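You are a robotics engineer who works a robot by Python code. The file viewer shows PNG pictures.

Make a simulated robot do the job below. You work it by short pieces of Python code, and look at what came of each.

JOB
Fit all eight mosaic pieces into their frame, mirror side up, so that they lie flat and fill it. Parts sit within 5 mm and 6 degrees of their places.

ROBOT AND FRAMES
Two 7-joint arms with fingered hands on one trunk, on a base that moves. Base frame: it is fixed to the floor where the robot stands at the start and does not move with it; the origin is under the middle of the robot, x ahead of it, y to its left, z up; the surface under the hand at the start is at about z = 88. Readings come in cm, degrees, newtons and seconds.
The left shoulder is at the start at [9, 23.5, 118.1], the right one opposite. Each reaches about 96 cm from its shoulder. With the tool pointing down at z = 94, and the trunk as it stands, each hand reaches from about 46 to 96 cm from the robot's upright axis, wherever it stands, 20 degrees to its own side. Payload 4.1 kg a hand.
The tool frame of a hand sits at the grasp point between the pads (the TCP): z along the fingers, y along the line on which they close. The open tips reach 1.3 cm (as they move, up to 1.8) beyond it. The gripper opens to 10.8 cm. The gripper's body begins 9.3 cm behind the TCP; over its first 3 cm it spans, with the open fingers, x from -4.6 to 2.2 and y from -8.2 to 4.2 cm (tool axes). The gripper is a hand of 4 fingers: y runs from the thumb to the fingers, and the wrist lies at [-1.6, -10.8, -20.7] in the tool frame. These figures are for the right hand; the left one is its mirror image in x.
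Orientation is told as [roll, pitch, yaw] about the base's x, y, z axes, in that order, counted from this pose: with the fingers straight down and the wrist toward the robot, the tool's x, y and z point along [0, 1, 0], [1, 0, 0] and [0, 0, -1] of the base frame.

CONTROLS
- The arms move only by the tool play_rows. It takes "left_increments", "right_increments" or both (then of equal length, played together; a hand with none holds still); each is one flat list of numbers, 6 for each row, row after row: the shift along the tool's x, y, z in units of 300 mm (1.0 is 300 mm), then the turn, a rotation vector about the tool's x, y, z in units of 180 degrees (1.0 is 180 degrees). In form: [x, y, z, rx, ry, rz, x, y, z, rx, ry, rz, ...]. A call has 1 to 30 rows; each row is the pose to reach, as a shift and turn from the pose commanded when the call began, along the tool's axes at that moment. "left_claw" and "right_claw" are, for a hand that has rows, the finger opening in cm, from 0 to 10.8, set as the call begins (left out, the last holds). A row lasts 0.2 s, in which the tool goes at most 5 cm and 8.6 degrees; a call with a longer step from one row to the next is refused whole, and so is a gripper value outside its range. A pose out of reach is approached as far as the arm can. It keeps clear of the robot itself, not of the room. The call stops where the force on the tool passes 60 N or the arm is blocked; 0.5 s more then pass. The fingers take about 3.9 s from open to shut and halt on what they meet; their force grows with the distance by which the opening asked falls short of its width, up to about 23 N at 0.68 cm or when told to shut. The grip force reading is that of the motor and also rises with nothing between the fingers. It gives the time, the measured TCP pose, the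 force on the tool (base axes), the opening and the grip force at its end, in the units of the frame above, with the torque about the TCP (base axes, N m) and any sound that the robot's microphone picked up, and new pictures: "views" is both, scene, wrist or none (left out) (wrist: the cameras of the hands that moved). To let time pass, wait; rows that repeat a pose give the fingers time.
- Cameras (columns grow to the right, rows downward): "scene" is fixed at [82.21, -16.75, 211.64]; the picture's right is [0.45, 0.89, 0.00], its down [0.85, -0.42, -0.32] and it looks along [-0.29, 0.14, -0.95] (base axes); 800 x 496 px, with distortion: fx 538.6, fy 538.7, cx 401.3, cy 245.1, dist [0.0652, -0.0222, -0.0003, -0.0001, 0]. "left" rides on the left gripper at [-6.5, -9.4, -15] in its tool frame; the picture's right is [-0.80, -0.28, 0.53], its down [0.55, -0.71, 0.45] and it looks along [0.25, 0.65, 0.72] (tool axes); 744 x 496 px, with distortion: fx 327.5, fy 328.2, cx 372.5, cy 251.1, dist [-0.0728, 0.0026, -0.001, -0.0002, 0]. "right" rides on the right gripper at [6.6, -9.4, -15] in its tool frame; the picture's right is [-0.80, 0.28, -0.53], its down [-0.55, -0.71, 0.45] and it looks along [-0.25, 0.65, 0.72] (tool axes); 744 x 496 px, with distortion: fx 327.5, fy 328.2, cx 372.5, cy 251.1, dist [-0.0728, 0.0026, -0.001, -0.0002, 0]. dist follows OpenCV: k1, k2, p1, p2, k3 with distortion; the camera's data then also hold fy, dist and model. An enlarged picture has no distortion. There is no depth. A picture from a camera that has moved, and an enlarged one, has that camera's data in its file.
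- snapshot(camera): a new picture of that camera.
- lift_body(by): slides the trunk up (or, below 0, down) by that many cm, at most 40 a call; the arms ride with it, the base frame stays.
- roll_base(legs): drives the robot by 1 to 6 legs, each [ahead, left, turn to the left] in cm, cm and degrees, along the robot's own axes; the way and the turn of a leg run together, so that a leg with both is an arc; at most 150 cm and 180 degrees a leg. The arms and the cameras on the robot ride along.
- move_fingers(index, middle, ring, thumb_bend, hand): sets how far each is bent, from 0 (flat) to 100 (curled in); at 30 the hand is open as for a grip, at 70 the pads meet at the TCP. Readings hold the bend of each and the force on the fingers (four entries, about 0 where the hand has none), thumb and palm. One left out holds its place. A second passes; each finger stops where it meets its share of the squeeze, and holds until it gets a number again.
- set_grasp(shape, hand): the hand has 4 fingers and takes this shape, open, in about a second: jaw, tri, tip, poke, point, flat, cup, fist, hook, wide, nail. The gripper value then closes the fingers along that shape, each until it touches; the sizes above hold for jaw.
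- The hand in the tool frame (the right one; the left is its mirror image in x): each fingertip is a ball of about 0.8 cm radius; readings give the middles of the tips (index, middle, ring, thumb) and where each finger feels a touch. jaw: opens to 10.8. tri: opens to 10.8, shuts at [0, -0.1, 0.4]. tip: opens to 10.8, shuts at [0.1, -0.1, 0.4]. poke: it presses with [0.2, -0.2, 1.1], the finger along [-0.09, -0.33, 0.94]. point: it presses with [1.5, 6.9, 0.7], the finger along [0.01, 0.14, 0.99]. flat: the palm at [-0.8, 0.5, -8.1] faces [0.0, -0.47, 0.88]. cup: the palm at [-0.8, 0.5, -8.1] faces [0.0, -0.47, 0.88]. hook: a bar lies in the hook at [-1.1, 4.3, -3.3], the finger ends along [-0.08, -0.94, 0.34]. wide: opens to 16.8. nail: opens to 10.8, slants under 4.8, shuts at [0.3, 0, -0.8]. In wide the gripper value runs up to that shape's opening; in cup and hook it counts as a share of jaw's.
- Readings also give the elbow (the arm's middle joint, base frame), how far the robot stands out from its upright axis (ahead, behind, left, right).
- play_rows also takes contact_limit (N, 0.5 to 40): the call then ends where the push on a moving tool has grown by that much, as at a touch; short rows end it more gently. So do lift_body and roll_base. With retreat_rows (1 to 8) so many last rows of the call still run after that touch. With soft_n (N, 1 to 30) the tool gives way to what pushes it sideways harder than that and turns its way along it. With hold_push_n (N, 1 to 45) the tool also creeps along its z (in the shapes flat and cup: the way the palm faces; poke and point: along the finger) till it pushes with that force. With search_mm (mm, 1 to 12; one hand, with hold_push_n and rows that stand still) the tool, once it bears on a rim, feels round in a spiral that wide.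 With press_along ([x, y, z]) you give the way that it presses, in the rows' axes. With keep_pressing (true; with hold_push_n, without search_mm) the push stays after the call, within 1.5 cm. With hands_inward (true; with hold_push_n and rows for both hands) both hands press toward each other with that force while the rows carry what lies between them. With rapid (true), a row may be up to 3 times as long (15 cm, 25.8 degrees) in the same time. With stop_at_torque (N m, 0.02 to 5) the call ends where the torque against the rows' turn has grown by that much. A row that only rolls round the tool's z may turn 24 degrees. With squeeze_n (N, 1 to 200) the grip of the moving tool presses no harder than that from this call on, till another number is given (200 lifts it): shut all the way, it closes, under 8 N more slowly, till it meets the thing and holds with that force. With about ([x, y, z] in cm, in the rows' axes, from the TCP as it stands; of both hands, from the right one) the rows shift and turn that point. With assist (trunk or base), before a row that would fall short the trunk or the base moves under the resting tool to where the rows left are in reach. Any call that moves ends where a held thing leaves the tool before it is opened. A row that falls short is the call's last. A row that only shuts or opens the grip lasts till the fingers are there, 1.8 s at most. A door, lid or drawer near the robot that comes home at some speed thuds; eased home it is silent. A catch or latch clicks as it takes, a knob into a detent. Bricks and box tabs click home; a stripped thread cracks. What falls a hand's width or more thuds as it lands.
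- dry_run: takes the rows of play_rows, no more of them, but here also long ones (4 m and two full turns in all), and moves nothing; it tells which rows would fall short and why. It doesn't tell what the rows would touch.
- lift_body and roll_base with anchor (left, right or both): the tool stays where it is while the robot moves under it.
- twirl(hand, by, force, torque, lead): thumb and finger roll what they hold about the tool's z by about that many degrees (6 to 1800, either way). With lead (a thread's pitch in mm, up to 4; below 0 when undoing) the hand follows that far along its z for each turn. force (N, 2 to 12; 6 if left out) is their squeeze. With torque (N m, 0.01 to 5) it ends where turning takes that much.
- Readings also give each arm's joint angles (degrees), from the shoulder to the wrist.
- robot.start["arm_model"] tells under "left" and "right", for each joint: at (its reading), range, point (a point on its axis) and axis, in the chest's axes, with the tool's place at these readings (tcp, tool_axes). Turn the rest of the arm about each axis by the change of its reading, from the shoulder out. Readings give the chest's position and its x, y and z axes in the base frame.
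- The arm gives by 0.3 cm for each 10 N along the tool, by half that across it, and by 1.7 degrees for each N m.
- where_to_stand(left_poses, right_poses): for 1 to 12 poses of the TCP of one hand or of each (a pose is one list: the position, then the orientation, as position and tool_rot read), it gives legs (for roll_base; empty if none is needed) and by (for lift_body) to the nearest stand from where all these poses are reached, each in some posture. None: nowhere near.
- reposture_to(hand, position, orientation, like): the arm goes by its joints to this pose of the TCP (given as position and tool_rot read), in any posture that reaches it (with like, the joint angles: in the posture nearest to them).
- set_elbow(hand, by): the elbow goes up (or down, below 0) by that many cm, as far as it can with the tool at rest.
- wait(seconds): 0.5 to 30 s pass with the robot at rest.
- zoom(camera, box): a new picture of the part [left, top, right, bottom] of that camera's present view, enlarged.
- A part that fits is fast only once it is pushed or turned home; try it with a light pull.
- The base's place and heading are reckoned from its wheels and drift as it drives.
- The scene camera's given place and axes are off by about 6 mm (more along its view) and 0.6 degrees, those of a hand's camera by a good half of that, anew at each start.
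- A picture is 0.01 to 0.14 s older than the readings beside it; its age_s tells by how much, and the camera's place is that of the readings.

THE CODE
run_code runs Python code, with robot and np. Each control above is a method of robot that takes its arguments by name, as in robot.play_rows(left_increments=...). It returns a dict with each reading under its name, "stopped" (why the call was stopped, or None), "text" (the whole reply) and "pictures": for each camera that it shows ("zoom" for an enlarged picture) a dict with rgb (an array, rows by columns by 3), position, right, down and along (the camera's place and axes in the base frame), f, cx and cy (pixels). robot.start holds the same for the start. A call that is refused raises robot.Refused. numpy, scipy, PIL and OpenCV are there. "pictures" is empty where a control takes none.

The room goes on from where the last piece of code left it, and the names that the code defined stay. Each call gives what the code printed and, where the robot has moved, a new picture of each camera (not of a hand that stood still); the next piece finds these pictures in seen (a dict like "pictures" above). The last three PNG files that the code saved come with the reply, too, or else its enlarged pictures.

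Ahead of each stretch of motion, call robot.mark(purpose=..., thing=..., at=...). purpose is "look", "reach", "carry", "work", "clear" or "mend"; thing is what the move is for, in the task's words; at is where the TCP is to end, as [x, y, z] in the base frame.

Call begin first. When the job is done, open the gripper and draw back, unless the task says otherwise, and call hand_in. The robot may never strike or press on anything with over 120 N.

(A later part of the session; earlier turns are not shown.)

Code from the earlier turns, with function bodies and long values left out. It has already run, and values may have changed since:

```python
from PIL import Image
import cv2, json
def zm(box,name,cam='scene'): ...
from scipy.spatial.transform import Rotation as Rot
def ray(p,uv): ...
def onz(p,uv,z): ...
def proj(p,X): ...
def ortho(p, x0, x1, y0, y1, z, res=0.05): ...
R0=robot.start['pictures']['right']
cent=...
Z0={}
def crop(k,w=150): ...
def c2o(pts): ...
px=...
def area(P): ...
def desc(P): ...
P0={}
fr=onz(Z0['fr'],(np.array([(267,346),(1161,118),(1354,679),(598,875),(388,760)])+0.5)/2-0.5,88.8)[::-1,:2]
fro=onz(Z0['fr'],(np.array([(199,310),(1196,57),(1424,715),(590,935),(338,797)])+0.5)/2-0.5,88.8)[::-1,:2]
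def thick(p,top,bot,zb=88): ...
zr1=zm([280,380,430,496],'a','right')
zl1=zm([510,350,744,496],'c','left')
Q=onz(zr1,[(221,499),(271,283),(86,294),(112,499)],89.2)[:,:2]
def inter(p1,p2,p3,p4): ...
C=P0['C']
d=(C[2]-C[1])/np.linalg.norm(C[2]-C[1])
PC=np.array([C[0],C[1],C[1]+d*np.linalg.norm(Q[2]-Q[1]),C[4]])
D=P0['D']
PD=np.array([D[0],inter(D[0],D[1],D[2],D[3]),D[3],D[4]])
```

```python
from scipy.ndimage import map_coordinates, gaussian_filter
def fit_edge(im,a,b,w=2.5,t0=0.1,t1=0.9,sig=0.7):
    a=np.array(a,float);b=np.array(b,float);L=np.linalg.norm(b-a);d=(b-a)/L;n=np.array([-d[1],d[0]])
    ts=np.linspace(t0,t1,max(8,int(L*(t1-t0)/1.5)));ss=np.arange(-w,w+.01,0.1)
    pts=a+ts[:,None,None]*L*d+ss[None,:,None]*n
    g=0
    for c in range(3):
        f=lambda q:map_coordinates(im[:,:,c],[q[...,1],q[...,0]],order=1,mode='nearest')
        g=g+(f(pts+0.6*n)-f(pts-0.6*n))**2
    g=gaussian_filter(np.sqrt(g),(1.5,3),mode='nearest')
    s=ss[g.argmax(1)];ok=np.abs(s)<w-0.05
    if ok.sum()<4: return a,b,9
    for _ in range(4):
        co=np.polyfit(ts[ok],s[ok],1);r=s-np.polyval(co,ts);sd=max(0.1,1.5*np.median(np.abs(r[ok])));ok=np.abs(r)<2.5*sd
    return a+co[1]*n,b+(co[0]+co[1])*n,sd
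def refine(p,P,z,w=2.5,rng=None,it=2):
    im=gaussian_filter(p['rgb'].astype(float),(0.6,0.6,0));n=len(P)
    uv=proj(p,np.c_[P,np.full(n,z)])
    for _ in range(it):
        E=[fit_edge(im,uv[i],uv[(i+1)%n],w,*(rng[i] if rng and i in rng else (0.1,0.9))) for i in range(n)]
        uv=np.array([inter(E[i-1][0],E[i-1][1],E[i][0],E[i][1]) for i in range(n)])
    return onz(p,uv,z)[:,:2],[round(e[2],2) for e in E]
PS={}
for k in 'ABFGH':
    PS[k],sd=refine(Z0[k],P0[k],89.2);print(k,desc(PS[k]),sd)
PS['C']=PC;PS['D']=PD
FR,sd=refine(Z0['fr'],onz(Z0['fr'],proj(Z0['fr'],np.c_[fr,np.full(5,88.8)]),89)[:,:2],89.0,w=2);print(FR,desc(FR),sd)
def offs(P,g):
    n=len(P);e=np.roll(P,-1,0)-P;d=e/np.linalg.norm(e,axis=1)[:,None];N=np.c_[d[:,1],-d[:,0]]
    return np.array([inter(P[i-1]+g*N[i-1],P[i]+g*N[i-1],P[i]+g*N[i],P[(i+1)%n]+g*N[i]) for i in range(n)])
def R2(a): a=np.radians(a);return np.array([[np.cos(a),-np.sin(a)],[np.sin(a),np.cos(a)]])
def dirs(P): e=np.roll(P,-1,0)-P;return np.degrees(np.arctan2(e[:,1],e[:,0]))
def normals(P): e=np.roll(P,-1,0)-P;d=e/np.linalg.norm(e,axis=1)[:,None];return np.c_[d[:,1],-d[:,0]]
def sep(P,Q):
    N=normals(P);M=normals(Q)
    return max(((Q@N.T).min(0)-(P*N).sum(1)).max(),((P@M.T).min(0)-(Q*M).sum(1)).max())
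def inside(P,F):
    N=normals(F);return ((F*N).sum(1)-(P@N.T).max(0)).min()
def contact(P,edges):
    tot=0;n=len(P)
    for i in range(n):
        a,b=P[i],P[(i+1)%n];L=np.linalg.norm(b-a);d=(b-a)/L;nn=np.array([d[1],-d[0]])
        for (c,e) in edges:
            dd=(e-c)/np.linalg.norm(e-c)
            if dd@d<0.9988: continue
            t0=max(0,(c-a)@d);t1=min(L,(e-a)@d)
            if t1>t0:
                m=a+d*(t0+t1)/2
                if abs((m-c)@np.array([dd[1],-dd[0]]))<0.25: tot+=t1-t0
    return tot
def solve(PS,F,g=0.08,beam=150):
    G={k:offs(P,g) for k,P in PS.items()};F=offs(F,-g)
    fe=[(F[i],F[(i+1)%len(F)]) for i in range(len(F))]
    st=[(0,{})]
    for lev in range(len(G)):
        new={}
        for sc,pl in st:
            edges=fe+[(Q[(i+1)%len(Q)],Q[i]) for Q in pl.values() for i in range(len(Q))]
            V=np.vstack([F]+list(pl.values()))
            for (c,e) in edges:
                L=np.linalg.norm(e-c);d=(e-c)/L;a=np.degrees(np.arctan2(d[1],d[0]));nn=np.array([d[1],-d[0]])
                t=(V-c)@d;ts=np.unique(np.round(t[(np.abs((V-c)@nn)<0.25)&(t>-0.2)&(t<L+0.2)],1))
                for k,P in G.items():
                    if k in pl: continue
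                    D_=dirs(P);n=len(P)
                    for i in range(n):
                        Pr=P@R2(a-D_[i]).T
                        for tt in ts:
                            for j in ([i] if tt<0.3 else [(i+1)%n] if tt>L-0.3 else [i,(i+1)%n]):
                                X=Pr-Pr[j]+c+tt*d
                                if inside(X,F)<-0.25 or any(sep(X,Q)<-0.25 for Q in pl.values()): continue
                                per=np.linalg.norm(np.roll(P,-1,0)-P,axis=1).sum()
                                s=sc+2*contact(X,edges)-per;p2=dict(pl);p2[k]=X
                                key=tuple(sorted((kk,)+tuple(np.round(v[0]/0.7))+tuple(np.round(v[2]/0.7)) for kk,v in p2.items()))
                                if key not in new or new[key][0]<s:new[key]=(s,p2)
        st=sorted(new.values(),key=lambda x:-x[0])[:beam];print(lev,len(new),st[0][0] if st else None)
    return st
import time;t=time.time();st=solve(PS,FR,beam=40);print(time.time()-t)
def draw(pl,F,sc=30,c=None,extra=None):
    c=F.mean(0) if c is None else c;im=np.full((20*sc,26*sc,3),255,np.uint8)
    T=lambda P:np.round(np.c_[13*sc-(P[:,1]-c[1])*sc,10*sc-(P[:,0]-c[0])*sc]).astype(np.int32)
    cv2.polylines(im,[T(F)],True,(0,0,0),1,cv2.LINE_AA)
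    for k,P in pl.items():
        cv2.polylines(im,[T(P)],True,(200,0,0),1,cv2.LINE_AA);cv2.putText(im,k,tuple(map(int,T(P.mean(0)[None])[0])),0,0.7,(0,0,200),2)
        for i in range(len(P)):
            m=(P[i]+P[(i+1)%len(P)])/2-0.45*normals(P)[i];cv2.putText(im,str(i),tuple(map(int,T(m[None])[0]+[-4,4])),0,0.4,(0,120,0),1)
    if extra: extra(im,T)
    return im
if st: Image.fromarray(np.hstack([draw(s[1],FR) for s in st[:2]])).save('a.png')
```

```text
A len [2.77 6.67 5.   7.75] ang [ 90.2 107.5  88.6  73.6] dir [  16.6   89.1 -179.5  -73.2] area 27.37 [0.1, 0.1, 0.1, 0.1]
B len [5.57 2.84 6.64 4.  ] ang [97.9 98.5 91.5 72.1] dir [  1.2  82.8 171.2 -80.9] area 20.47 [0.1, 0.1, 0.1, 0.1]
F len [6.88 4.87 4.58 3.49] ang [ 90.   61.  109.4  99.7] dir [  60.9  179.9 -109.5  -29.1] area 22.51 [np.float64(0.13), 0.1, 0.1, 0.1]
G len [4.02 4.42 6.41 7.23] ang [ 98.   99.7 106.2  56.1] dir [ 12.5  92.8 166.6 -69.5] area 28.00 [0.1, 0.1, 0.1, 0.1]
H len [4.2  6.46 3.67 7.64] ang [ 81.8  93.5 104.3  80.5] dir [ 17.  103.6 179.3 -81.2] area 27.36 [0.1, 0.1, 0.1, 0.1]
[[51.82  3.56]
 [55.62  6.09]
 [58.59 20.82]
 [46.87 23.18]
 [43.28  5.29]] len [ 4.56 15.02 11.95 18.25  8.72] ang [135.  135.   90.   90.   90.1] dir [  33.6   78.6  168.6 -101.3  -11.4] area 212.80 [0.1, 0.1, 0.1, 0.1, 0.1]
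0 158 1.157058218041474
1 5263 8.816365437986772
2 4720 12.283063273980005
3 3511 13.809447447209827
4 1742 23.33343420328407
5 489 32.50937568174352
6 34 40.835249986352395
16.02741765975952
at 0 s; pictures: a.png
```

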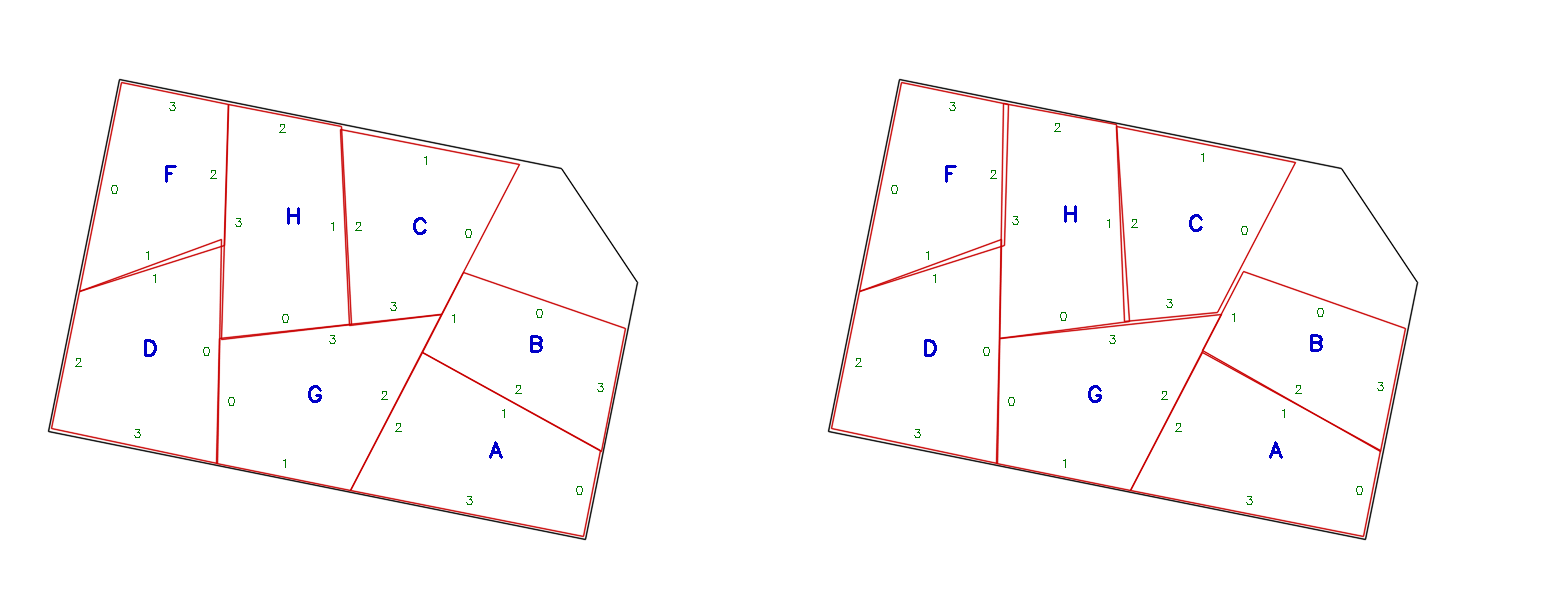

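```python
from scipy.optimize import least_squares
AM=robot.start['arm_model']
RD=np.array([[0,1,0],[1,0,0],[0,0,-1.]]).T
def Rt(rpy): return Rot.from_euler('xyz',rpy,degrees=True).as_matrix()@RD
def rpy_of(R): return Rot.from_matrix(R@RD.T).as_euler('xyz',degrees=True)
def rod(a,t):
    K=np.array([[0,-a[2],a[1]],[a[2],0,-a[0]],[-a[1],a[0],0]]);return np.eye(3)+np.sin(t)*K+(1-np.cos(t))*K@K
for h in AM:
    AM[h]={k:np.array(v) for k,v in AM[h].items()};AM[h]['axis']/=np.linalg.norm(AM[h]['axis'],axis=1)[:,None]
def fk(h,q,pts=False):
    m=AM[h];R=np.eye(3);t=np.zeros(3);P=[]
    for i in range(7):
        P.append(R@m['point'][i]+t)
        Ri=rod(m['axis'][i],np.radians(q[i]-m['at'][i]));t=t+R@(m['point'][i]-Ri@m['point'][i]);R=R@Ri
    o=(R@m['tcp']+t,R@m['tool_axes'].T)
    return o+(np.array(P),) if pts else o
CH0=np.array(robot.start['chest position'])
def ik(h,p,R,ch=CH0,q0=None,hd=0):
    m=AM[h];Rb=rod([0,0,1],np.radians(hd));p=Rb.T@(np.array(p)-ch);R=Rb.T@R
    mid=m['range'].mean(1);half=(m['range'][:,1]-m['range'][:,0])/2
    def f(q):
        a,b=fk(h,q);return np.r_[a-p,30*Rot.from_matrix(b@R.T).as_rotvec(),0.3*((q-mid)/half)**5]
    r=least_squares(f,np.clip(m['at'] if q0 is None else q0,m['range'][:,0]+1,m['range'][:,1]-1),bounds=(m['range'][:,0],m['range'][:,1]),max_nfev=40)
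    return r.x,np.linalg.norm(r.fun[:6])
def yawrange(h,p,ch=CH0):
    q0,e=ik(h,p,Rt([0,0,0]),ch)
    if e>0.3: return None
    out=[]
    for s in(-1,1):
        q=q0;y=0
        while abs(y)<230:
            q,e=ik(h,p,Rt([0,0,y+s*10]),ch,q)
            if e>0.3:break
            y+=s*10
        out.append(y)
    return out,q0.round(0)
t=time.time()
for dz in (0,15):
    for h,n,p in [('left','fr',(52,18,90)),('left','frE',(53,6,90)),('left','D',(47,37,90)),('left','E',(52,49,90)),('left','F',(84,26,90)),('left','G',(80,47,90)),('left','H',(93,45,90)),('right','fr',(50,8,90)),('right','A',(34,-50,90)),('right','B',(50,-52,90))]:
        print(dz,h,n,yawrange(h,p,CH0+[0,0,dz]))
print(time.time()-t)
```

```text
0 left fr ([-230, 70], array([ 43.,  56., -57., 141.,  30., -95.,  82.]))
0 left frE ([-230, 60], array([ 64.,  44., -77., 135.,  34., -97., 100.]))
0 left D ([-230, 40], array([  9.,  90., -32., 143.,  35., -60.,  72.]))
0 left E ([-210, 120], array([ -0.,  94., -20., 125.,  52., -44.,  53.]))
0 left F ([-60, 80], array([ 56.,  33., -35.,  70.,  36., -72.,  33.]))
0 left G ([-40, 100], array([ 49.,  51., -30.,  69.,  53., -65.,  17.]))
0 left H None
0 right fr ([-110, 230], array([  95.,   25., -101.,  126.,   48.,  -85.,  129.]))
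0 right A ([-10, 230], array([-49.,  67.,  32., 144.,  54., -57.,  31.]))
0 right B ([-130, 210], array([-15.,  89.,  -2., 124.,  56., -47.,  42.]))
15 left fr ([-230, 80], array([ 28.,  49., -63., 126.,   9., -81.,  77.]))
15 left frE ([-230, 70], array([ 40.,  35., -74., 119.,  10., -90.,  87.]))
15 left D ([-230, 100], array([ 12.,  79., -57., 129.,  10., -51.,  80.]))
15 left E ([-210, 130], array([  5.,  80., -40., 113.,  30., -37.,  58.]))
15 left F ([-40, 60], array([ 51.,  27., -42.,  55.,  33., -54.,  33.]))
15 left G ([-30, 80], array([ 43.,  37., -23.,  53.,  43., -53.,   6.]))
15 left H None
15 right fr ([-60, 230], array([ 66.,  19., -98., 112.,  24., -91., 116.]))
15 right A ([-120, 230], array([-30., 101., -35., 119., -34., -21., 124.]))
15 right B ([-130, 210], array([ -3.,  81., -32., 112.,  34., -34.,  52.]))
17.98429012298584
at 0 s; pictures: none, as the robot has not moved
```

```python
def cog(P):
    x,y=P[:,0],P[:,1];c=x*np.roll(y,-1)-np.roll(x,-1)*y
    return np.array([((x+np.roll(x,-1))*c).sum(),((y+np.roll(y,-1))*c).sum()])/(3*c.sum())
def rigid2(P,Q):
    a=P-P.mean(0);b=Q-Q.mean(0);th=np.degrees(np.arctan2((a[:,0]*b[:,1]-a[:,1]*b[:,0]).sum(),(a*b).sum()))
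    return th,Q.mean(0)-R2(th)@P.mean(0)
def fitto(P,Q): th,t=rigid2(P,Q);return P@R2(th).T+t
TG={k:fitto(PS[k],offs(v,-0.08)) for k,v in st[0][1].items()}
# E from the hole: edges 0 = B side, 1 = right wall, 2 = cut, 3 = far wall, 4 = C side
b=TG['B'];c=TG['C']
hole=np.array([inter(b[0],b[1],c[0],c[1]),inter(b[0],b[1],FR[4],FR[0]),FR[0],FR[1],inter(FR[1],FR[2],c[0],c[1])])
TG['E']=offs(hole,-0.16);print(desc(TG['E']))
e=P0['E'];th=110.3-dirs(TG['E'])[0];X=TG['E']@R2(th).T;PS['E']=X-X[1]+e[1];print(PS['E'])
ADJ=[('F',3,'fr',1),('F',0,'fr',2),('F',1,'D',1),('F',2,'H',3),('D',2,'fr',2),('D',3,'fr',3),('D',0,'H',3),('D',0,'G',0),('H',2,'fr',1),('H',1,'C',2),('H',0,'G',3),('C',1,'fr',1),('C',3,'G',3),('C',0,'E',4),('C',0,'B',1),('G',1,'fr',3),('G',2,'A',2),('G',2,'B',1),('A',3,'fr',3),('A',0,'fr',4),('A',1,'B',2),('B',3,'fr',4),('B',0,'E',0),('E',1,'fr',4),('E',2,'fr',0),('E',3,'fr',1)]
def gaps(pl,F):
    out={}
    for k,i,m,j in ADJ:
        if k not in pl or (m!='fr' and m not in pl): continue
        P=pl[k];Q=F if m=='fr' else pl[m];a,b=P[i],P[(i+1)%len(P)];c,e=Q[j],Q[(j+1)%len(Q)]
        L=np.linalg.norm(b-a);d=(b-a)/L;n=np.array([d[1],-d[0]]);tc,te=(c-a)@d,(e-a)@d
        t0=max(0,min(tc,te));t1=min(L,max(tc,te))
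        out[(k,i,m)]=np.array([((c-a)@n)+(t-tc)/(te-tc)*((e-c)@n) for t in(t0,t1)])
    return out
def layout(TG):
    ks=list(TG);base={k:fitto(PS[k],TG[k]) for k in ks}
    mk=lambda x:{k:(base[k]-cog(base[k]))@R2(x[3*i+2]).T+cog(base[k])+x[3*i:3*i+2] for i,k in enumerate(ks)}
    f=lambda x:np.concatenate([v-(x[-1] if kk[2]=='fr' else x[-2]) for kk,v in gaps(mk(x),FR).items()])
    r=least_squares(f,np.zeros(3*len(ks)+2),loss='soft_l1',f_scale=0.03);print('gaps',r.x[-2:].round(3).tolist(),'rms',r.fun.std().round(3));return mk(r.x)
TG=layout(TG)
def grip(P,i,j,s=0,xt=0,r=0.8):
    N=normals(P);y=N[i];x=np.array([-y[1],y[0]]);c=cog(P)+s*x
    yf=(P[i]-c)@y+r;yt=((P[j]-c-xt*x)@N[j]+r)/(y@N[j])
    return c+y*(yf+yt)/2,np.degrees(np.arctan2(y[1],y[0])),yf-yt-2*r,[c+yf*y+0.95*x,c+yf*y-0.95*x,c+xt*x+yt*y]
GR={'A':('right',1,3,0),'B':('right',1,3,0),'C':('right',1,3,0),'D':('left',0,2,-1.3),'E':('left',0,3,0),'F':('left',0,2,0),'G':('left',1,3,0),'H':('left',1,3,-1.4)}
def ex(im,T):
    for k,(h,i,j,s) in GR.items():
        g=grip(TG[k],i,j,s,-0.3 if h=='right' else 0.3)
        for q in g[3]:
            cv2.circle(im,tuple(map(int,T(q[None])[0])),int(0.8*45),(0,150,150),1,cv2.LINE_AA);cv2.putText(im,k,tuple(map(int,T(q[None])[0])),0,0.4,(0,150,150),1)
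Image.fromarray(draw(TG,FR,45,extra=ex)).save('a.png')
for k,(h,i,j,s) in GR.items():
    a=grip(PS[k],i,j,s);b=grip(TG[k],i,j,s)
    print(k,h,a[0],round(a[1],1),round(a[2],2),b[0],round(b[1],1))
    for g in(a,b):
        r=robot.where_to_stand(**{h+'_poses':[[*map(float,g[0]),90,0,0,float(g[1])]]});print('   ',r['text'][:200].replace('\n',' | '))
```

```text
len [5.54 1.4  4.43 1.27 3.96] ang [ 81.5  82.5 135.  135.  106. ] dir [-108.9  -11.4   33.6   78.6  152.6] area 15.91
[[54.34 47.19]
 [52.42 52.38]
 [51.18 51.72]
 [49.87 47.5 ]
 [50.46 46.38]]
gaps [0.165, 0.148] rms 0.023
A right [ 34.25 -49.91] -0.9 4.04 [46.06  8.83] -29.0
    legs: [] | by: 0.0
    legs: [] | by: 0.0
B right [ 50.15 -51.66] -7.2 6.17 [49.5   7.17] 62.5
    legs: [] | by: 0.0
    legs: [] | by: 0.0
C right [ 49.96 -35.5 ] 23.2 5.78 [53.52 11.1 ] -11.1
    legs: [] | by: 0.0
    legs: [] | by: 0.0
D left [46.42 36.55] -31.5 5.2 [47.98 20.2 ] -91.5
    legs: [] | by: 0.0
    legs: [] | by: 0.0
E left [51.53 48.76] 20.3 4.17 [53.39  6.24] 161.1
    legs: [] | by: 0.0
    legs: [] | by: 0.0
F left [83.6  26.47] -29.1 4.01 [55.09 19.34] 78.8
    legs: [[15.0, 0.0, 0.0]] | by: 0.0
    legs: [] | by: 0.0
G left [80.1  47.48] 2.8 5.07 [47.85 14.38] 168.8
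    legs: [[7.5, 7.5, 0.0]] | by: 0.0
    legs: [] | by: 0.0
H left [93.71 44.04] 13.6 4.01 [52.33 15.31] -87.1
    legs: [[22.5, 0.0, 0.0]] | by: 0.0
    legs: [] | by: 0.0
at 0 s; pictures: scene, a.png
```

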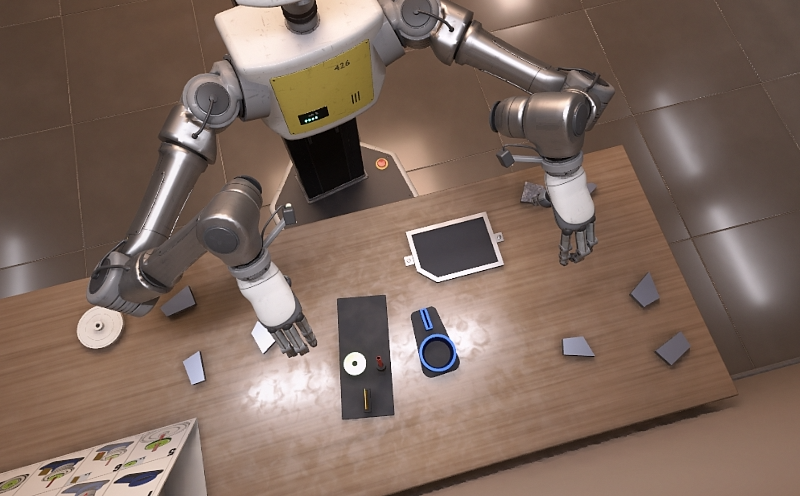

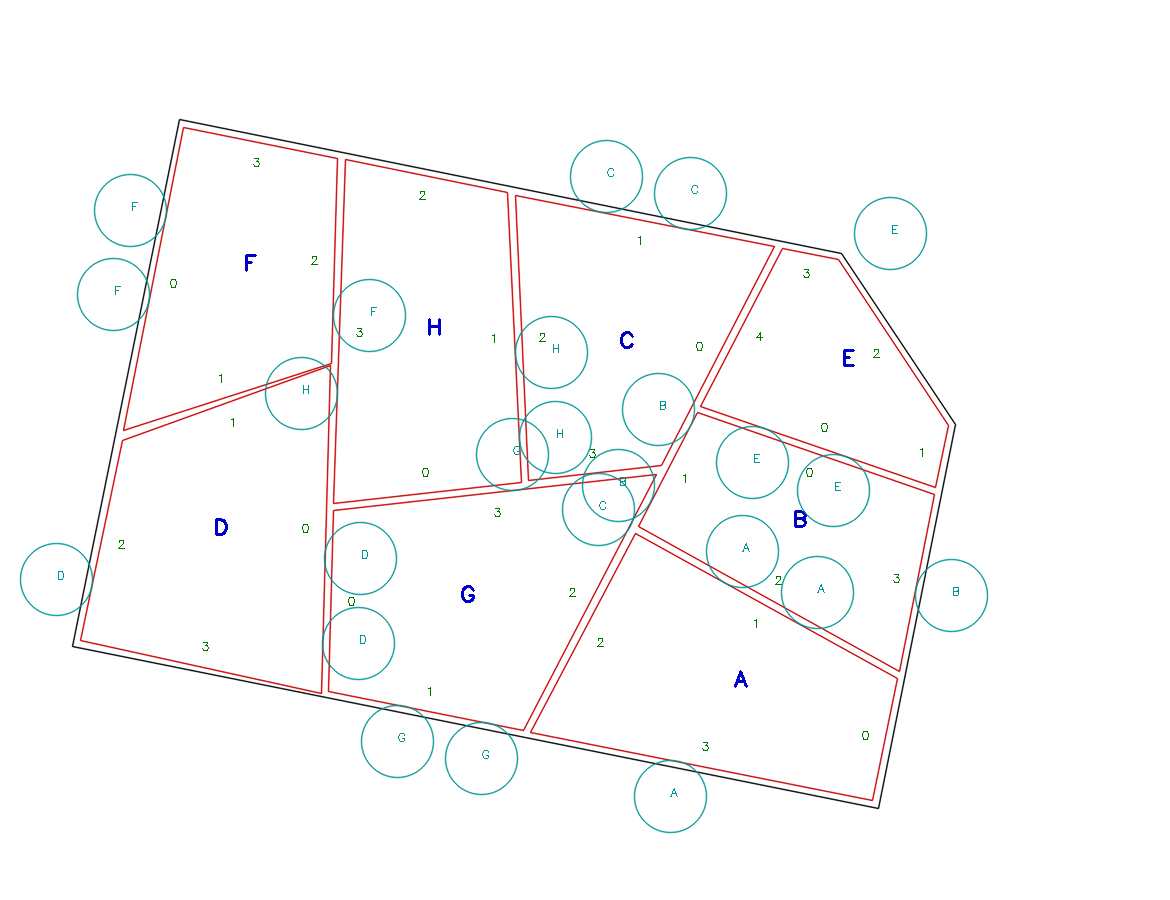

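```python
from scipy.spatial.transform import Slerp
ST=dict(robot.start)
def upd(r):
    ST.update({k:v for k,v in r.items() if k!='pictures'});return r
def pose(h): return np.array(ST[h+'_position'],float),Rt(ST[h+'_tool_rot'])
def torows(h,poses,base=None):
    p0,R0_=base or pose(h);out=[]
    for p,R in poses: out+=list(R0_.T@(np.array(p)-p0)/30)+list(Rot.from_matrix(R0_.T@R).as_rotvec()/np.pi)
    return [float(v) for v in out]
def path(h,wps,v=4.0,w=7.5,rnd=2.0,start=None):
    # wps: [x,y,z,yaw(,roll,pitch)], yaw unwrapped; corners rounded, eased ends
    p0,R0_=start or pose(h);e=rpy_of(R0_);y0=e[2]+360*np.round((YW[h]-e[2])/360)
    W=np.array([[*p0,y0,e[0],e[1]]]+[list(a)+[0]*(6-len(a)) for a in wps],float)
    cost=lambda d:np.maximum(np.linalg.norm(d[:,:3],axis=1)/v,np.linalg.norm(d[:,3:],axis=1)/w)
    s=np.r_[0,np.cumsum(cost(np.diff(W,axis=0))+1e-6)];u=np.linspace(0,s[-1],max(3,int(s[-1]*20)))
    D=np.array([np.interp(u,s,W[:,i]) for i in range(6)]).T
    m=min(int(rnd*10),len(D)//2-1)
    if len(wps)>1 and m>0:
        Dp=np.vstack([2*D[0]-D[m:0:-1],D,2*D[-1]-D[-2:-m-2:-1]]);k=np.ones(2*m+1)/(2*m+1)
        D=np.array([np.convolve(Dp[:,i],k,'valid') for i in range(6)]).T
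    s=np.r_[0,np.cumsum(cost(np.diff(D,axis=0))+1e-9)];n=1
    while True:
        sp=np.minimum(1,np.minimum(np.arange(1,n+1),np.arange(n,0,-1))*0.4)
        if sp.sum()>=s[-1]:break
        n+=1
    q=np.cumsum(sp)/sp.sum()*s[-1];D=np.array([np.interp(q,s,D[:,i]) for i in range(6)]).T
    return [(d[:3],Rt([d[4],d[5],d[3]])) for d in D]
YW={'left':0,'right':0}
def dry(h,wps):
    ps=path(h,wps,v=10,w=20,rnd=0.5)
    while len(ps)>30: ps=ps[(len(ps)+1)%2::2]
    r=robot.dry_run(**{h+'_increments':torows(h,ps)});print(len(ps),'rows:',r['text']);return r
dry('left',[[83.6,26.5,97,-29],[83.6,26.5,90,-29]])
dry('left',[[80,47.5,97,3],[80,47.5,90,3]])
dry('left',[[93.7,45,97,13.6],[93.7,45,90,13.6]])
dry('left',[[93.7,45,97,89],[93.7,45,90,89]])
dry('left',[[70,25,97,0],[55,19.3,96,79],[55,19.3,90.5,79]])
dry('left',[[52,49,97,-79],[52,49,90,-79],[52,49,96,-79],[53,6,96,62],[53,6,90.5,62]])
dry('left',[[70,40,97,0],[48,14.4,96,-191],[48,14.4,90.5,-191]])
dry('right',[[34.2,-50,97,-1],[34.2,-50,90,-1],[34.2,-50,96,-1],[46,-20,97,-15],[46,8.8,96,-29],[46,8.8,90.5,-29]])
dry('right',[[34.2,-50,97,90],[34.2,-50,90,90],[34.2,-50,96,90],[46,-20,97,75],[46,8.8,96,62],[46,8.8,90.5,62]])
dry('right',[[50,-35,97,23],[53.5,12,96,-11],[53.5,12,90.5,-11]])
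```

```text
6 rows: every row is in reach
left fingertips at the last pose, as now bent (base frame): [[88.4, 22.8, 89.7], [89.4, 24.4, 89.7], [90.3, 25.9, 90.1], [78.5, 30.1, 89.9]]
6 rows: every row is in reach
left fingertips at the last pose, as now bent (base frame): [[86.0, 46.9, 89.7], [86.1, 48.8, 89.7], [86.0, 50.6, 90.1], [73.8, 47.9, 89.9]]
7 rows: left hand would fall short: row 6, 7 (row 6: the arm is stretched; short by 6.7 cm and 2.0 degrees; no clear posture reaches the last pose from here; it does with the base 10.0 cm ahead and 0.0 to the left; with assist the robot looks for a place from which the rows are in reach)
left fingertips at the last pose, as now bent (base frame): [[99.8, 45.6, 89.7], [99.4, 47.4, 89.7], [99.0, 49.2, 90.1], [87.5, 44.3, 89.9]]
7 rows: left hand would fall short: row 5, 6, 7 (row 5: the arm is stretched; short by 5.0 cm and 10.0 degrees; no clear posture reaches the last pose from here; it does with the base 20.0 cm ahead and 0.0 to the left; with assist the robot looks for a place from which the rows are in reach)
left fingertips at the last pose, as now bent (base frame): [[94.6, 51.1, 89.7], [92.7, 51.2, 89.7], [90.9, 51.3, 90.1], [92.8, 38.9, 89.9]]
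9 rows: every row is in reach
left fingertips at the last pose, as now bent (base frame): [[56.9, 25.1, 90.2], [55.1, 25.6, 90.2], [53.3, 26.0, 90.6], [53.0, 13.5, 90.4]]
14 rows: every row is in reach
left fingertips at the last pose, as now bent (base frame): [[56.5, 11.0, 90.2], [54.9, 12.0, 90.2], [53.3, 12.8, 90.6], [49.4, 1.0, 90.4]]
15 rows: left hand would fall short: row 14, 15 (row 14: joint 3, 4 at its end (1 is at the shoulder); short by 1.7 cm and 191.0 degrees; another posture of the arm reaches the last pose; with assist the robot looks for a place from which the rows are in reach)
left fingertips at the last pose, as now bent (base frame): [[42.1, 16.5, 90.2], [41.6, 14.7, 90.2], [41.3, 12.9, 90.6], [53.7, 12.6, 90.4]]
13 rows: right hand would fall short: row 3, 4, 5, 6, 7, 8, 9, 10, 11, 12, 13 (row 3: joint 4, 6 at its end (1 is at the shoulder); short by 9.7 cm and 0.0 degrees; another posture of the arm reaches the last pose; with assist the robot looks for a place from which the rows are in reach)
right fingertips at the last pose, as now bent (base frame): [[51.7, 6.6, 90.2], [50.8, 4.9, 90.2], [50.0, 3.3, 90.6], [40.2, 11.1, 90.4]]
14 rows: every row is in reach
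right fingertips at the last pose, as now bent (base frame): [[48.0, 14.6, 90.2], [49.7, 13.8, 90.2], [51.3, 13.0, 90.6], [43.7, 3.1, 90.4]]
9 rows: every row is in reach
right fingertips at the last pose, as now bent (base frame): [[59.6, 11.7, 90.2], [59.3, 9.8, 90.2], [59.0, 8.1, 90.6], [47.3, 12.5, 90.4]]
at 0 s; pictures: scene
```

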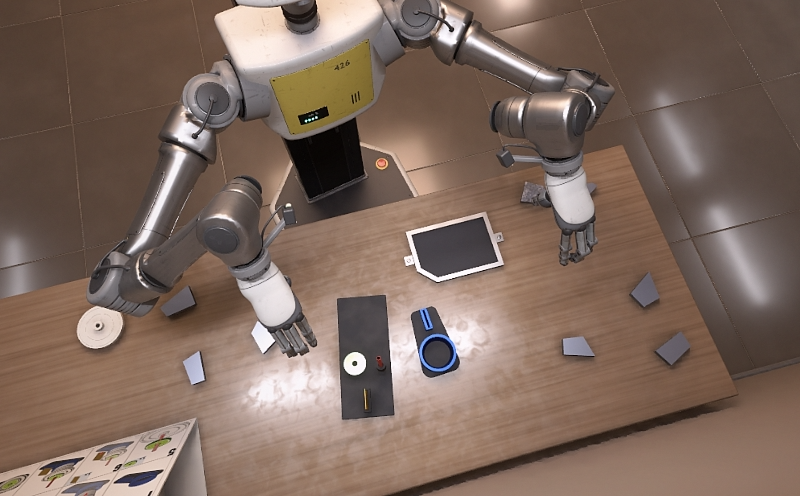

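```python
def show(h,r=None):
    r=r or ST
    print('t',r['time'],'stopped',r.get('stopped'))
    for k in ('position','tool_rot','force','finger_gap','grasp_force','finger forces','fingertips','joint angles'): print('  ',k,np.array(r[h+'_'+k]).round(2).tolist())
    for l in r['text'].split('\n'):
        if any(w in l for w in('sound','touch','heard')): print('  ',l)
def go(h,wps,claw=None,v=4.0,w=7.5,rnd=2.0,**kw):
    ps=path(h,wps,v,w,rnd)
    while ps:
        n=len(ps) if len(ps)<=30 else min(30,len(ps)-6)
        a={h+'_increments':torows(h,ps[:n])}
        if claw is not None:a[h+'_claw']=float(claw)
        r=upd(robot.play_rows(**a,**kw));ps=ps[n:]
        if r['stopped']: print('STOPPED',r['stopped']);break
    YW[h]=wps[-1][3];return r
GR['A']=('right',2,0,-0.35)
g=grip(PS['A'],2,0,-0.35,-0.4);print(g)
robot.mark(purpose='reach',thing='mosaic piece for the near right corner',at=[float(g[0][0]),float(g[0][1])-0.6,90])
r=upd(robot.set_grasp(shape='tri',hand='right'));show('right')
r=go('right',[[g[0][0]-0.4,g[0][1]-0.6,96,g[1]]],claw=9.2);show('right');print(r['text'])
```

```text
(array([ 34.62, -50.23]), np.float64(90.4762303805362), np.float64(7.038033420738257), [array([ 33.63, -45.92]), array([ 35.53, -45.91]), array([ 35.05, -54.55])])
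t 0.9 stopped None
   position [56.0, -25.18, 116.79]
   tool_rot [0.0, 0.2, 0.0]
   force [0.1, 0.4, 0.1]
   finger_gap 10.52
   grasp_force 0.2
   finger forces [0.1, 0.1, 0.1, 0.0, 0.0, 0.0]
   fingertips [[1.04, 6.06, 0.32], [-1.0, 6.21, 0.45], [-2.9, -0.84, -5.84], [-0.62, -6.05, 0.3]]
   joint angles [61.8, 59.4, -18.6, 132.2, 71.2, -115.2, 66.4]
t 4.8 stopped None
   position [34.12, -50.8, 96.02]
   tool_rot [-0.4, 0.1, 90.6]
   force [0.6, -0.6, 0.1]
   finger_gap 9.31
   grasp_force 0.0
   finger forces [0.1, 0.0, 0.1, 0.0, 0.1, 0.1]
   fingertips [[0.97, 5.3, 0.31], [-0.86, 5.32, 0.4], [-2.75, -0.87, -5.92], [-0.6, -5.25, 0.31]]
   joint angles [-21.1, 75.5, 36.9, 118.0, 122.1, -97.8, -67.4]
time: 4.8
left_position: [63.39, 22.91, 119.09]
left_tool_rot: [0.1, 0.0, 0.0]
left_force: [-0.1, -1.3, -0.1]
left_torque: [0.0, -0.02, 0.04]
left_finger_gap: 10.77
left_grasp_force: 0.0
left_shape: jaw
left_bend: [30.0, 30.0, 30.0, 30.0]
left_finger forces: [0.0, 0.0, 0.0, 0.0, 0.0, 0.1]
left_fingertips: [[-0.89, 6.13, 0.38], [1.01, 6.24, 0.4], [2.75, 6.25, 0.04], [0.68, -6.13, 0.21]]
left_joint angles: [68.7, 50.6, -23.3, 116.6, 62.0, -115.3, 57.5]
left_elbow: [40.83, 45.54, 115.25]
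right_position: [34.12, -50.8, 96.02]
right_tool_rot: [-0.4, 0.1, 90.6]
right_force: [0.6, -0.6, 0.1]
right_torque: [0.0, 0.01, -0.01]
right_finger_gap: 9.31
right_grasp_force: 0.0
right_shape: tri
right_bend: [36.0, 36.0, 95.0, 35.0]
right_finger forces: [0.1, 0.0, 0.1, 0.0, 0.1, 0.1]
right_fingertips: [[0.97, 5.3, 0.31], [-0.86, 5.32, 0.4], [-2.75, -0.87, -5.92], [-0.6, -5.25, 0.31]]
right_joint angles: [-21.1, 75.5, 36.9, 118.0, 122.1, -97.8, -67.4]
right_elbow: [2.0, -61.03, 109.05]
right joints allow a turn about the tool's z of: [80.0, -130.0]
trunk travel left (down, up): [-67.4, 26.6]
robot x, y, heading: [0.3, -0.09, -0.2]
stands out: [71.6, 28.9, 53.4, 68.2]
chest position: [0.46, -0.16, 116.68]
chest axes: [[1.0, 0.0, -0.003], [0.0, 1.0, 0.0012], [0.003, -0.0012, 1.0]]
at 5 s; pictures: scene, right
```

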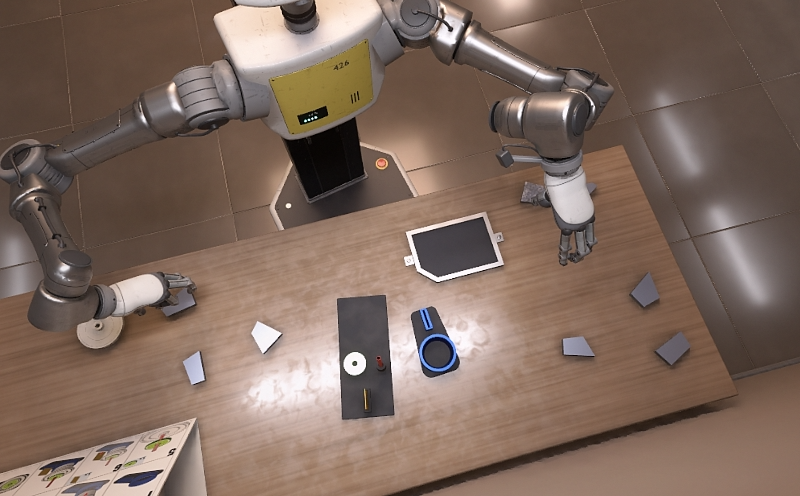

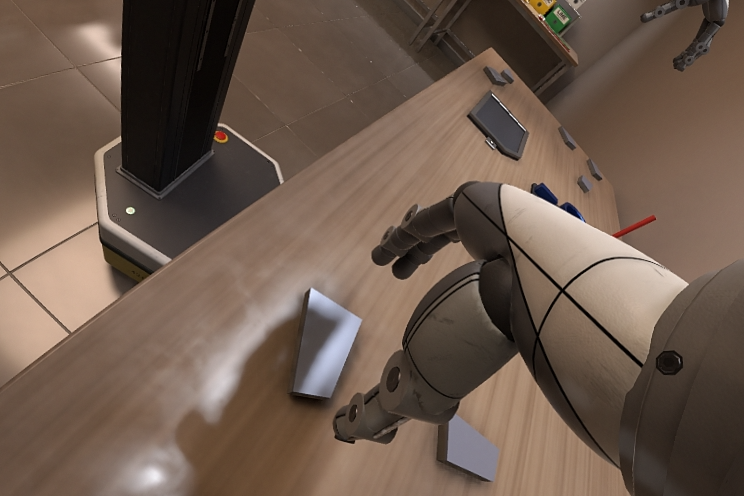

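```python
def zz(cam,box): return robot.zoom(camera=cam,box=[int(round(b)) for b in box])['pictures']['zoom']
c=cent['C'];Z0['C']=zz('scene',[c[0]-64,c[1]-40,c[0]+64,c[1]+40])
PS['C'],sd=refine(Z0['C'],PS['C'],89.2,w=4);print(desc(PS['C']),sd)
r1A=zm([240,280,420,410],'a','right');r1B=zm([400,400,540,496],'b','right');r1f=zm([430,60,610,200],'c','right')
for p in(r1A,r1B,r1f,seen['right']): print(p['position'].tolist(),p['along'].tolist(),p['f'],p['cx'],p['cy'])
```

```text
len [5.5  5.95 6.38 2.97] ang [124.   73.7  75.7  86.6] dir [   6.6  112.9 -142.7  -49.3] area 25.18 [0.1, 0.1, np.float64(0.14), 0.1]
[27.54, -60.14, 111.18] [0.2443, 0.6508, -0.7188] 1213.9 535.5 -107.2
[27.54, -60.14, 111.18] [0.2443, 0.6508, -0.7188] 1470.4 -94.9 -679.0
[27.54, -60.14, 111.18] [0.2443, 0.6508, -0.7188] 1068.2 -138.4 667.0
[27.54, -60.14, 111.18] [0.2443, 0.6508, -0.7188] 327.5 372.5 251.1
at 5 s; pictures: a.png, b.png, c.png
```

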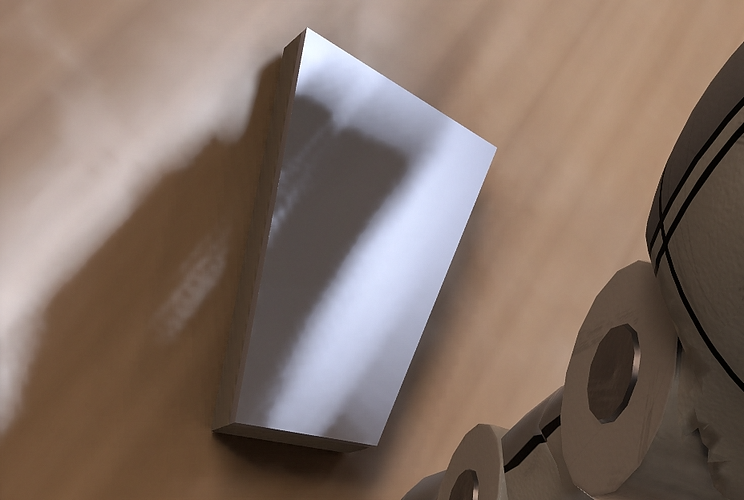

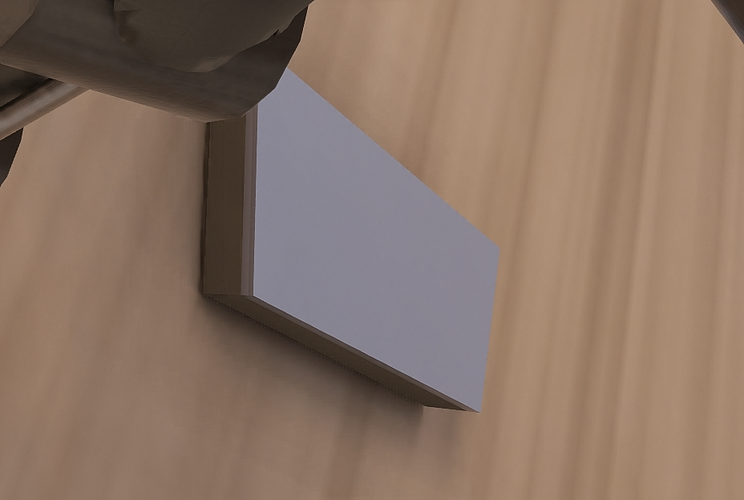

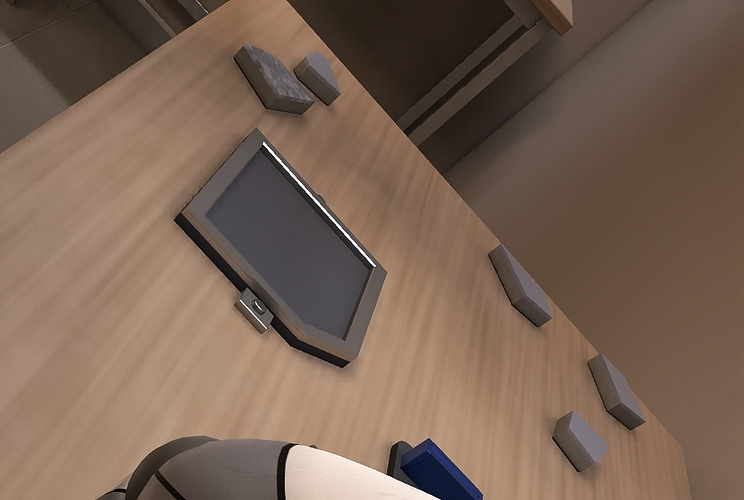

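```python
r1g=zm([460,85,540,165],'a','right');r1d=zm([475,58,525,92],'b','right')
zl2=zm([520,385,580,425],'c','left')
```

```text
at 5 s; pictures: a.png, b.png, c.png
```

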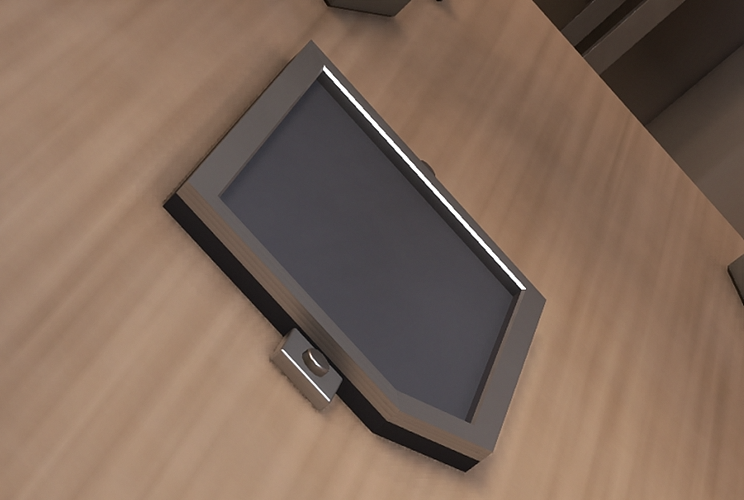

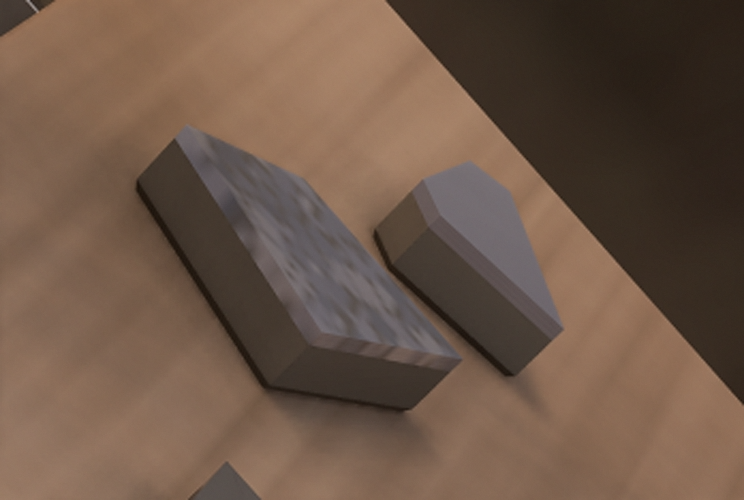

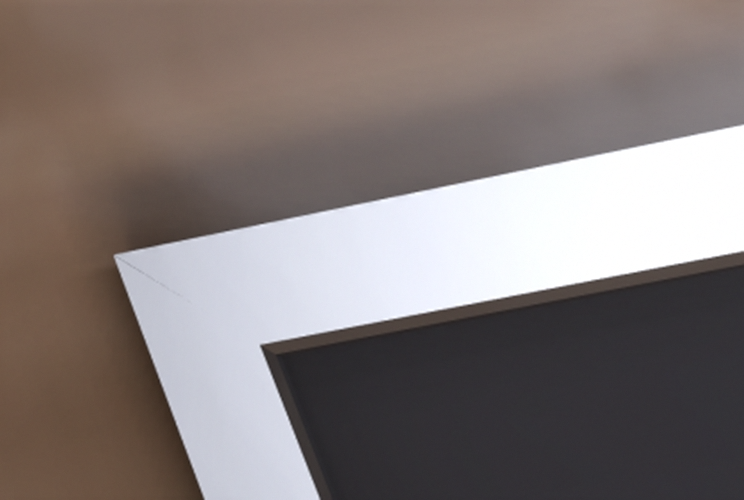

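```python
def refine_uv(p,uv,w=2.5,it=2,rng=None):
    im=gaussian_filter(p['rgb'].astype(float),(0.6,0.6,0));uv=np.array(uv,float);n=len(uv)
    for _ in range(it):
        E=[fit_edge(im,uv[i],uv[(i+1)%n],w,*(rng[i] if rng and i in rng else (0.1,0.9))) for i in range(n)]
        uv=np.array([inter(E[i-1][0],E[i-1][1],E[i][0],E[i][1]) for i in range(n)])
    return uv
def up(P,z): return np.c_[P,np.full(len(P),z)]
OBS=[]
def addobs(cam,view,p,name,uvs,idx=None,sig=0.6):
    m={k:v for k,v in p.items() if k!='rgb'}
    for i,uv in zip(idx if idx is not None else range(len(uvs)),uvs): OBS.append((cam,view,m,(name,i),np.array(uv,float),sig))
for k in 'ABCFGH': addobs('scene','s',Z0[k],k,proj(Z0[k],up(PS[k],89.2)))
addobs('scene','s',Z0['fr'],'fi',proj(Z0['fr'],up(FR,89)))
addobs('scene','s',Z0['fr'],'fo',refine_uv(Z0['fr'],proj(Z0['fr'],up(fro,88.8)),w=2))
addobs('right','r0',zr1,'C',[(271,283),(86,294)],[1,2],1);addobs('right','r0',zr1,'B',[(594,456)],[2],1.5)
uv=refine_uv(r1A,[(236,423),(377,445),(496,148),(307,27)]);print(uv);addobs('right','r1',r1A,'A',uv)
addobs('right','r1',r1B,'B',[(254,295),(479,412),(499,248)],[0,1,2],1.5)
addobs('right','r1',r1g,'fo',[(492,452),(546,299),(311,40),(176,192)],[1,2,3,4],1.5)
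addobs('right','r1',r1g,'fi',[(471,423),(526,289),(324,65),(218,197)],[1,2,3,4],1.5)
addobs('left','l0',zl1,'fi',[(653,174),(477,101),(85,177)],[0,1,2],1);addobs('left','l0',zl1,'fo',[(472,71),(52,157)],[1,2],1)
l1F=zz('left',[362,236,482,316]);Image.fromarray(l1F['rgb']).save('a.png')
Image.fromarray(cv2.resize(R0['rgb'][10:90,20:110],None,fx=8,fy=8,interpolation=cv2.INTER_CUBIC)).save('b.png')
r1h=zm([550,115,615,200],'c','right')
```

```text
[[234.23 421.96]
 [376.5  445.43]
 [496.79 147.29]
 [306.51  26.64]]
at 5 s; pictures: a.png, b.png, c.png
```

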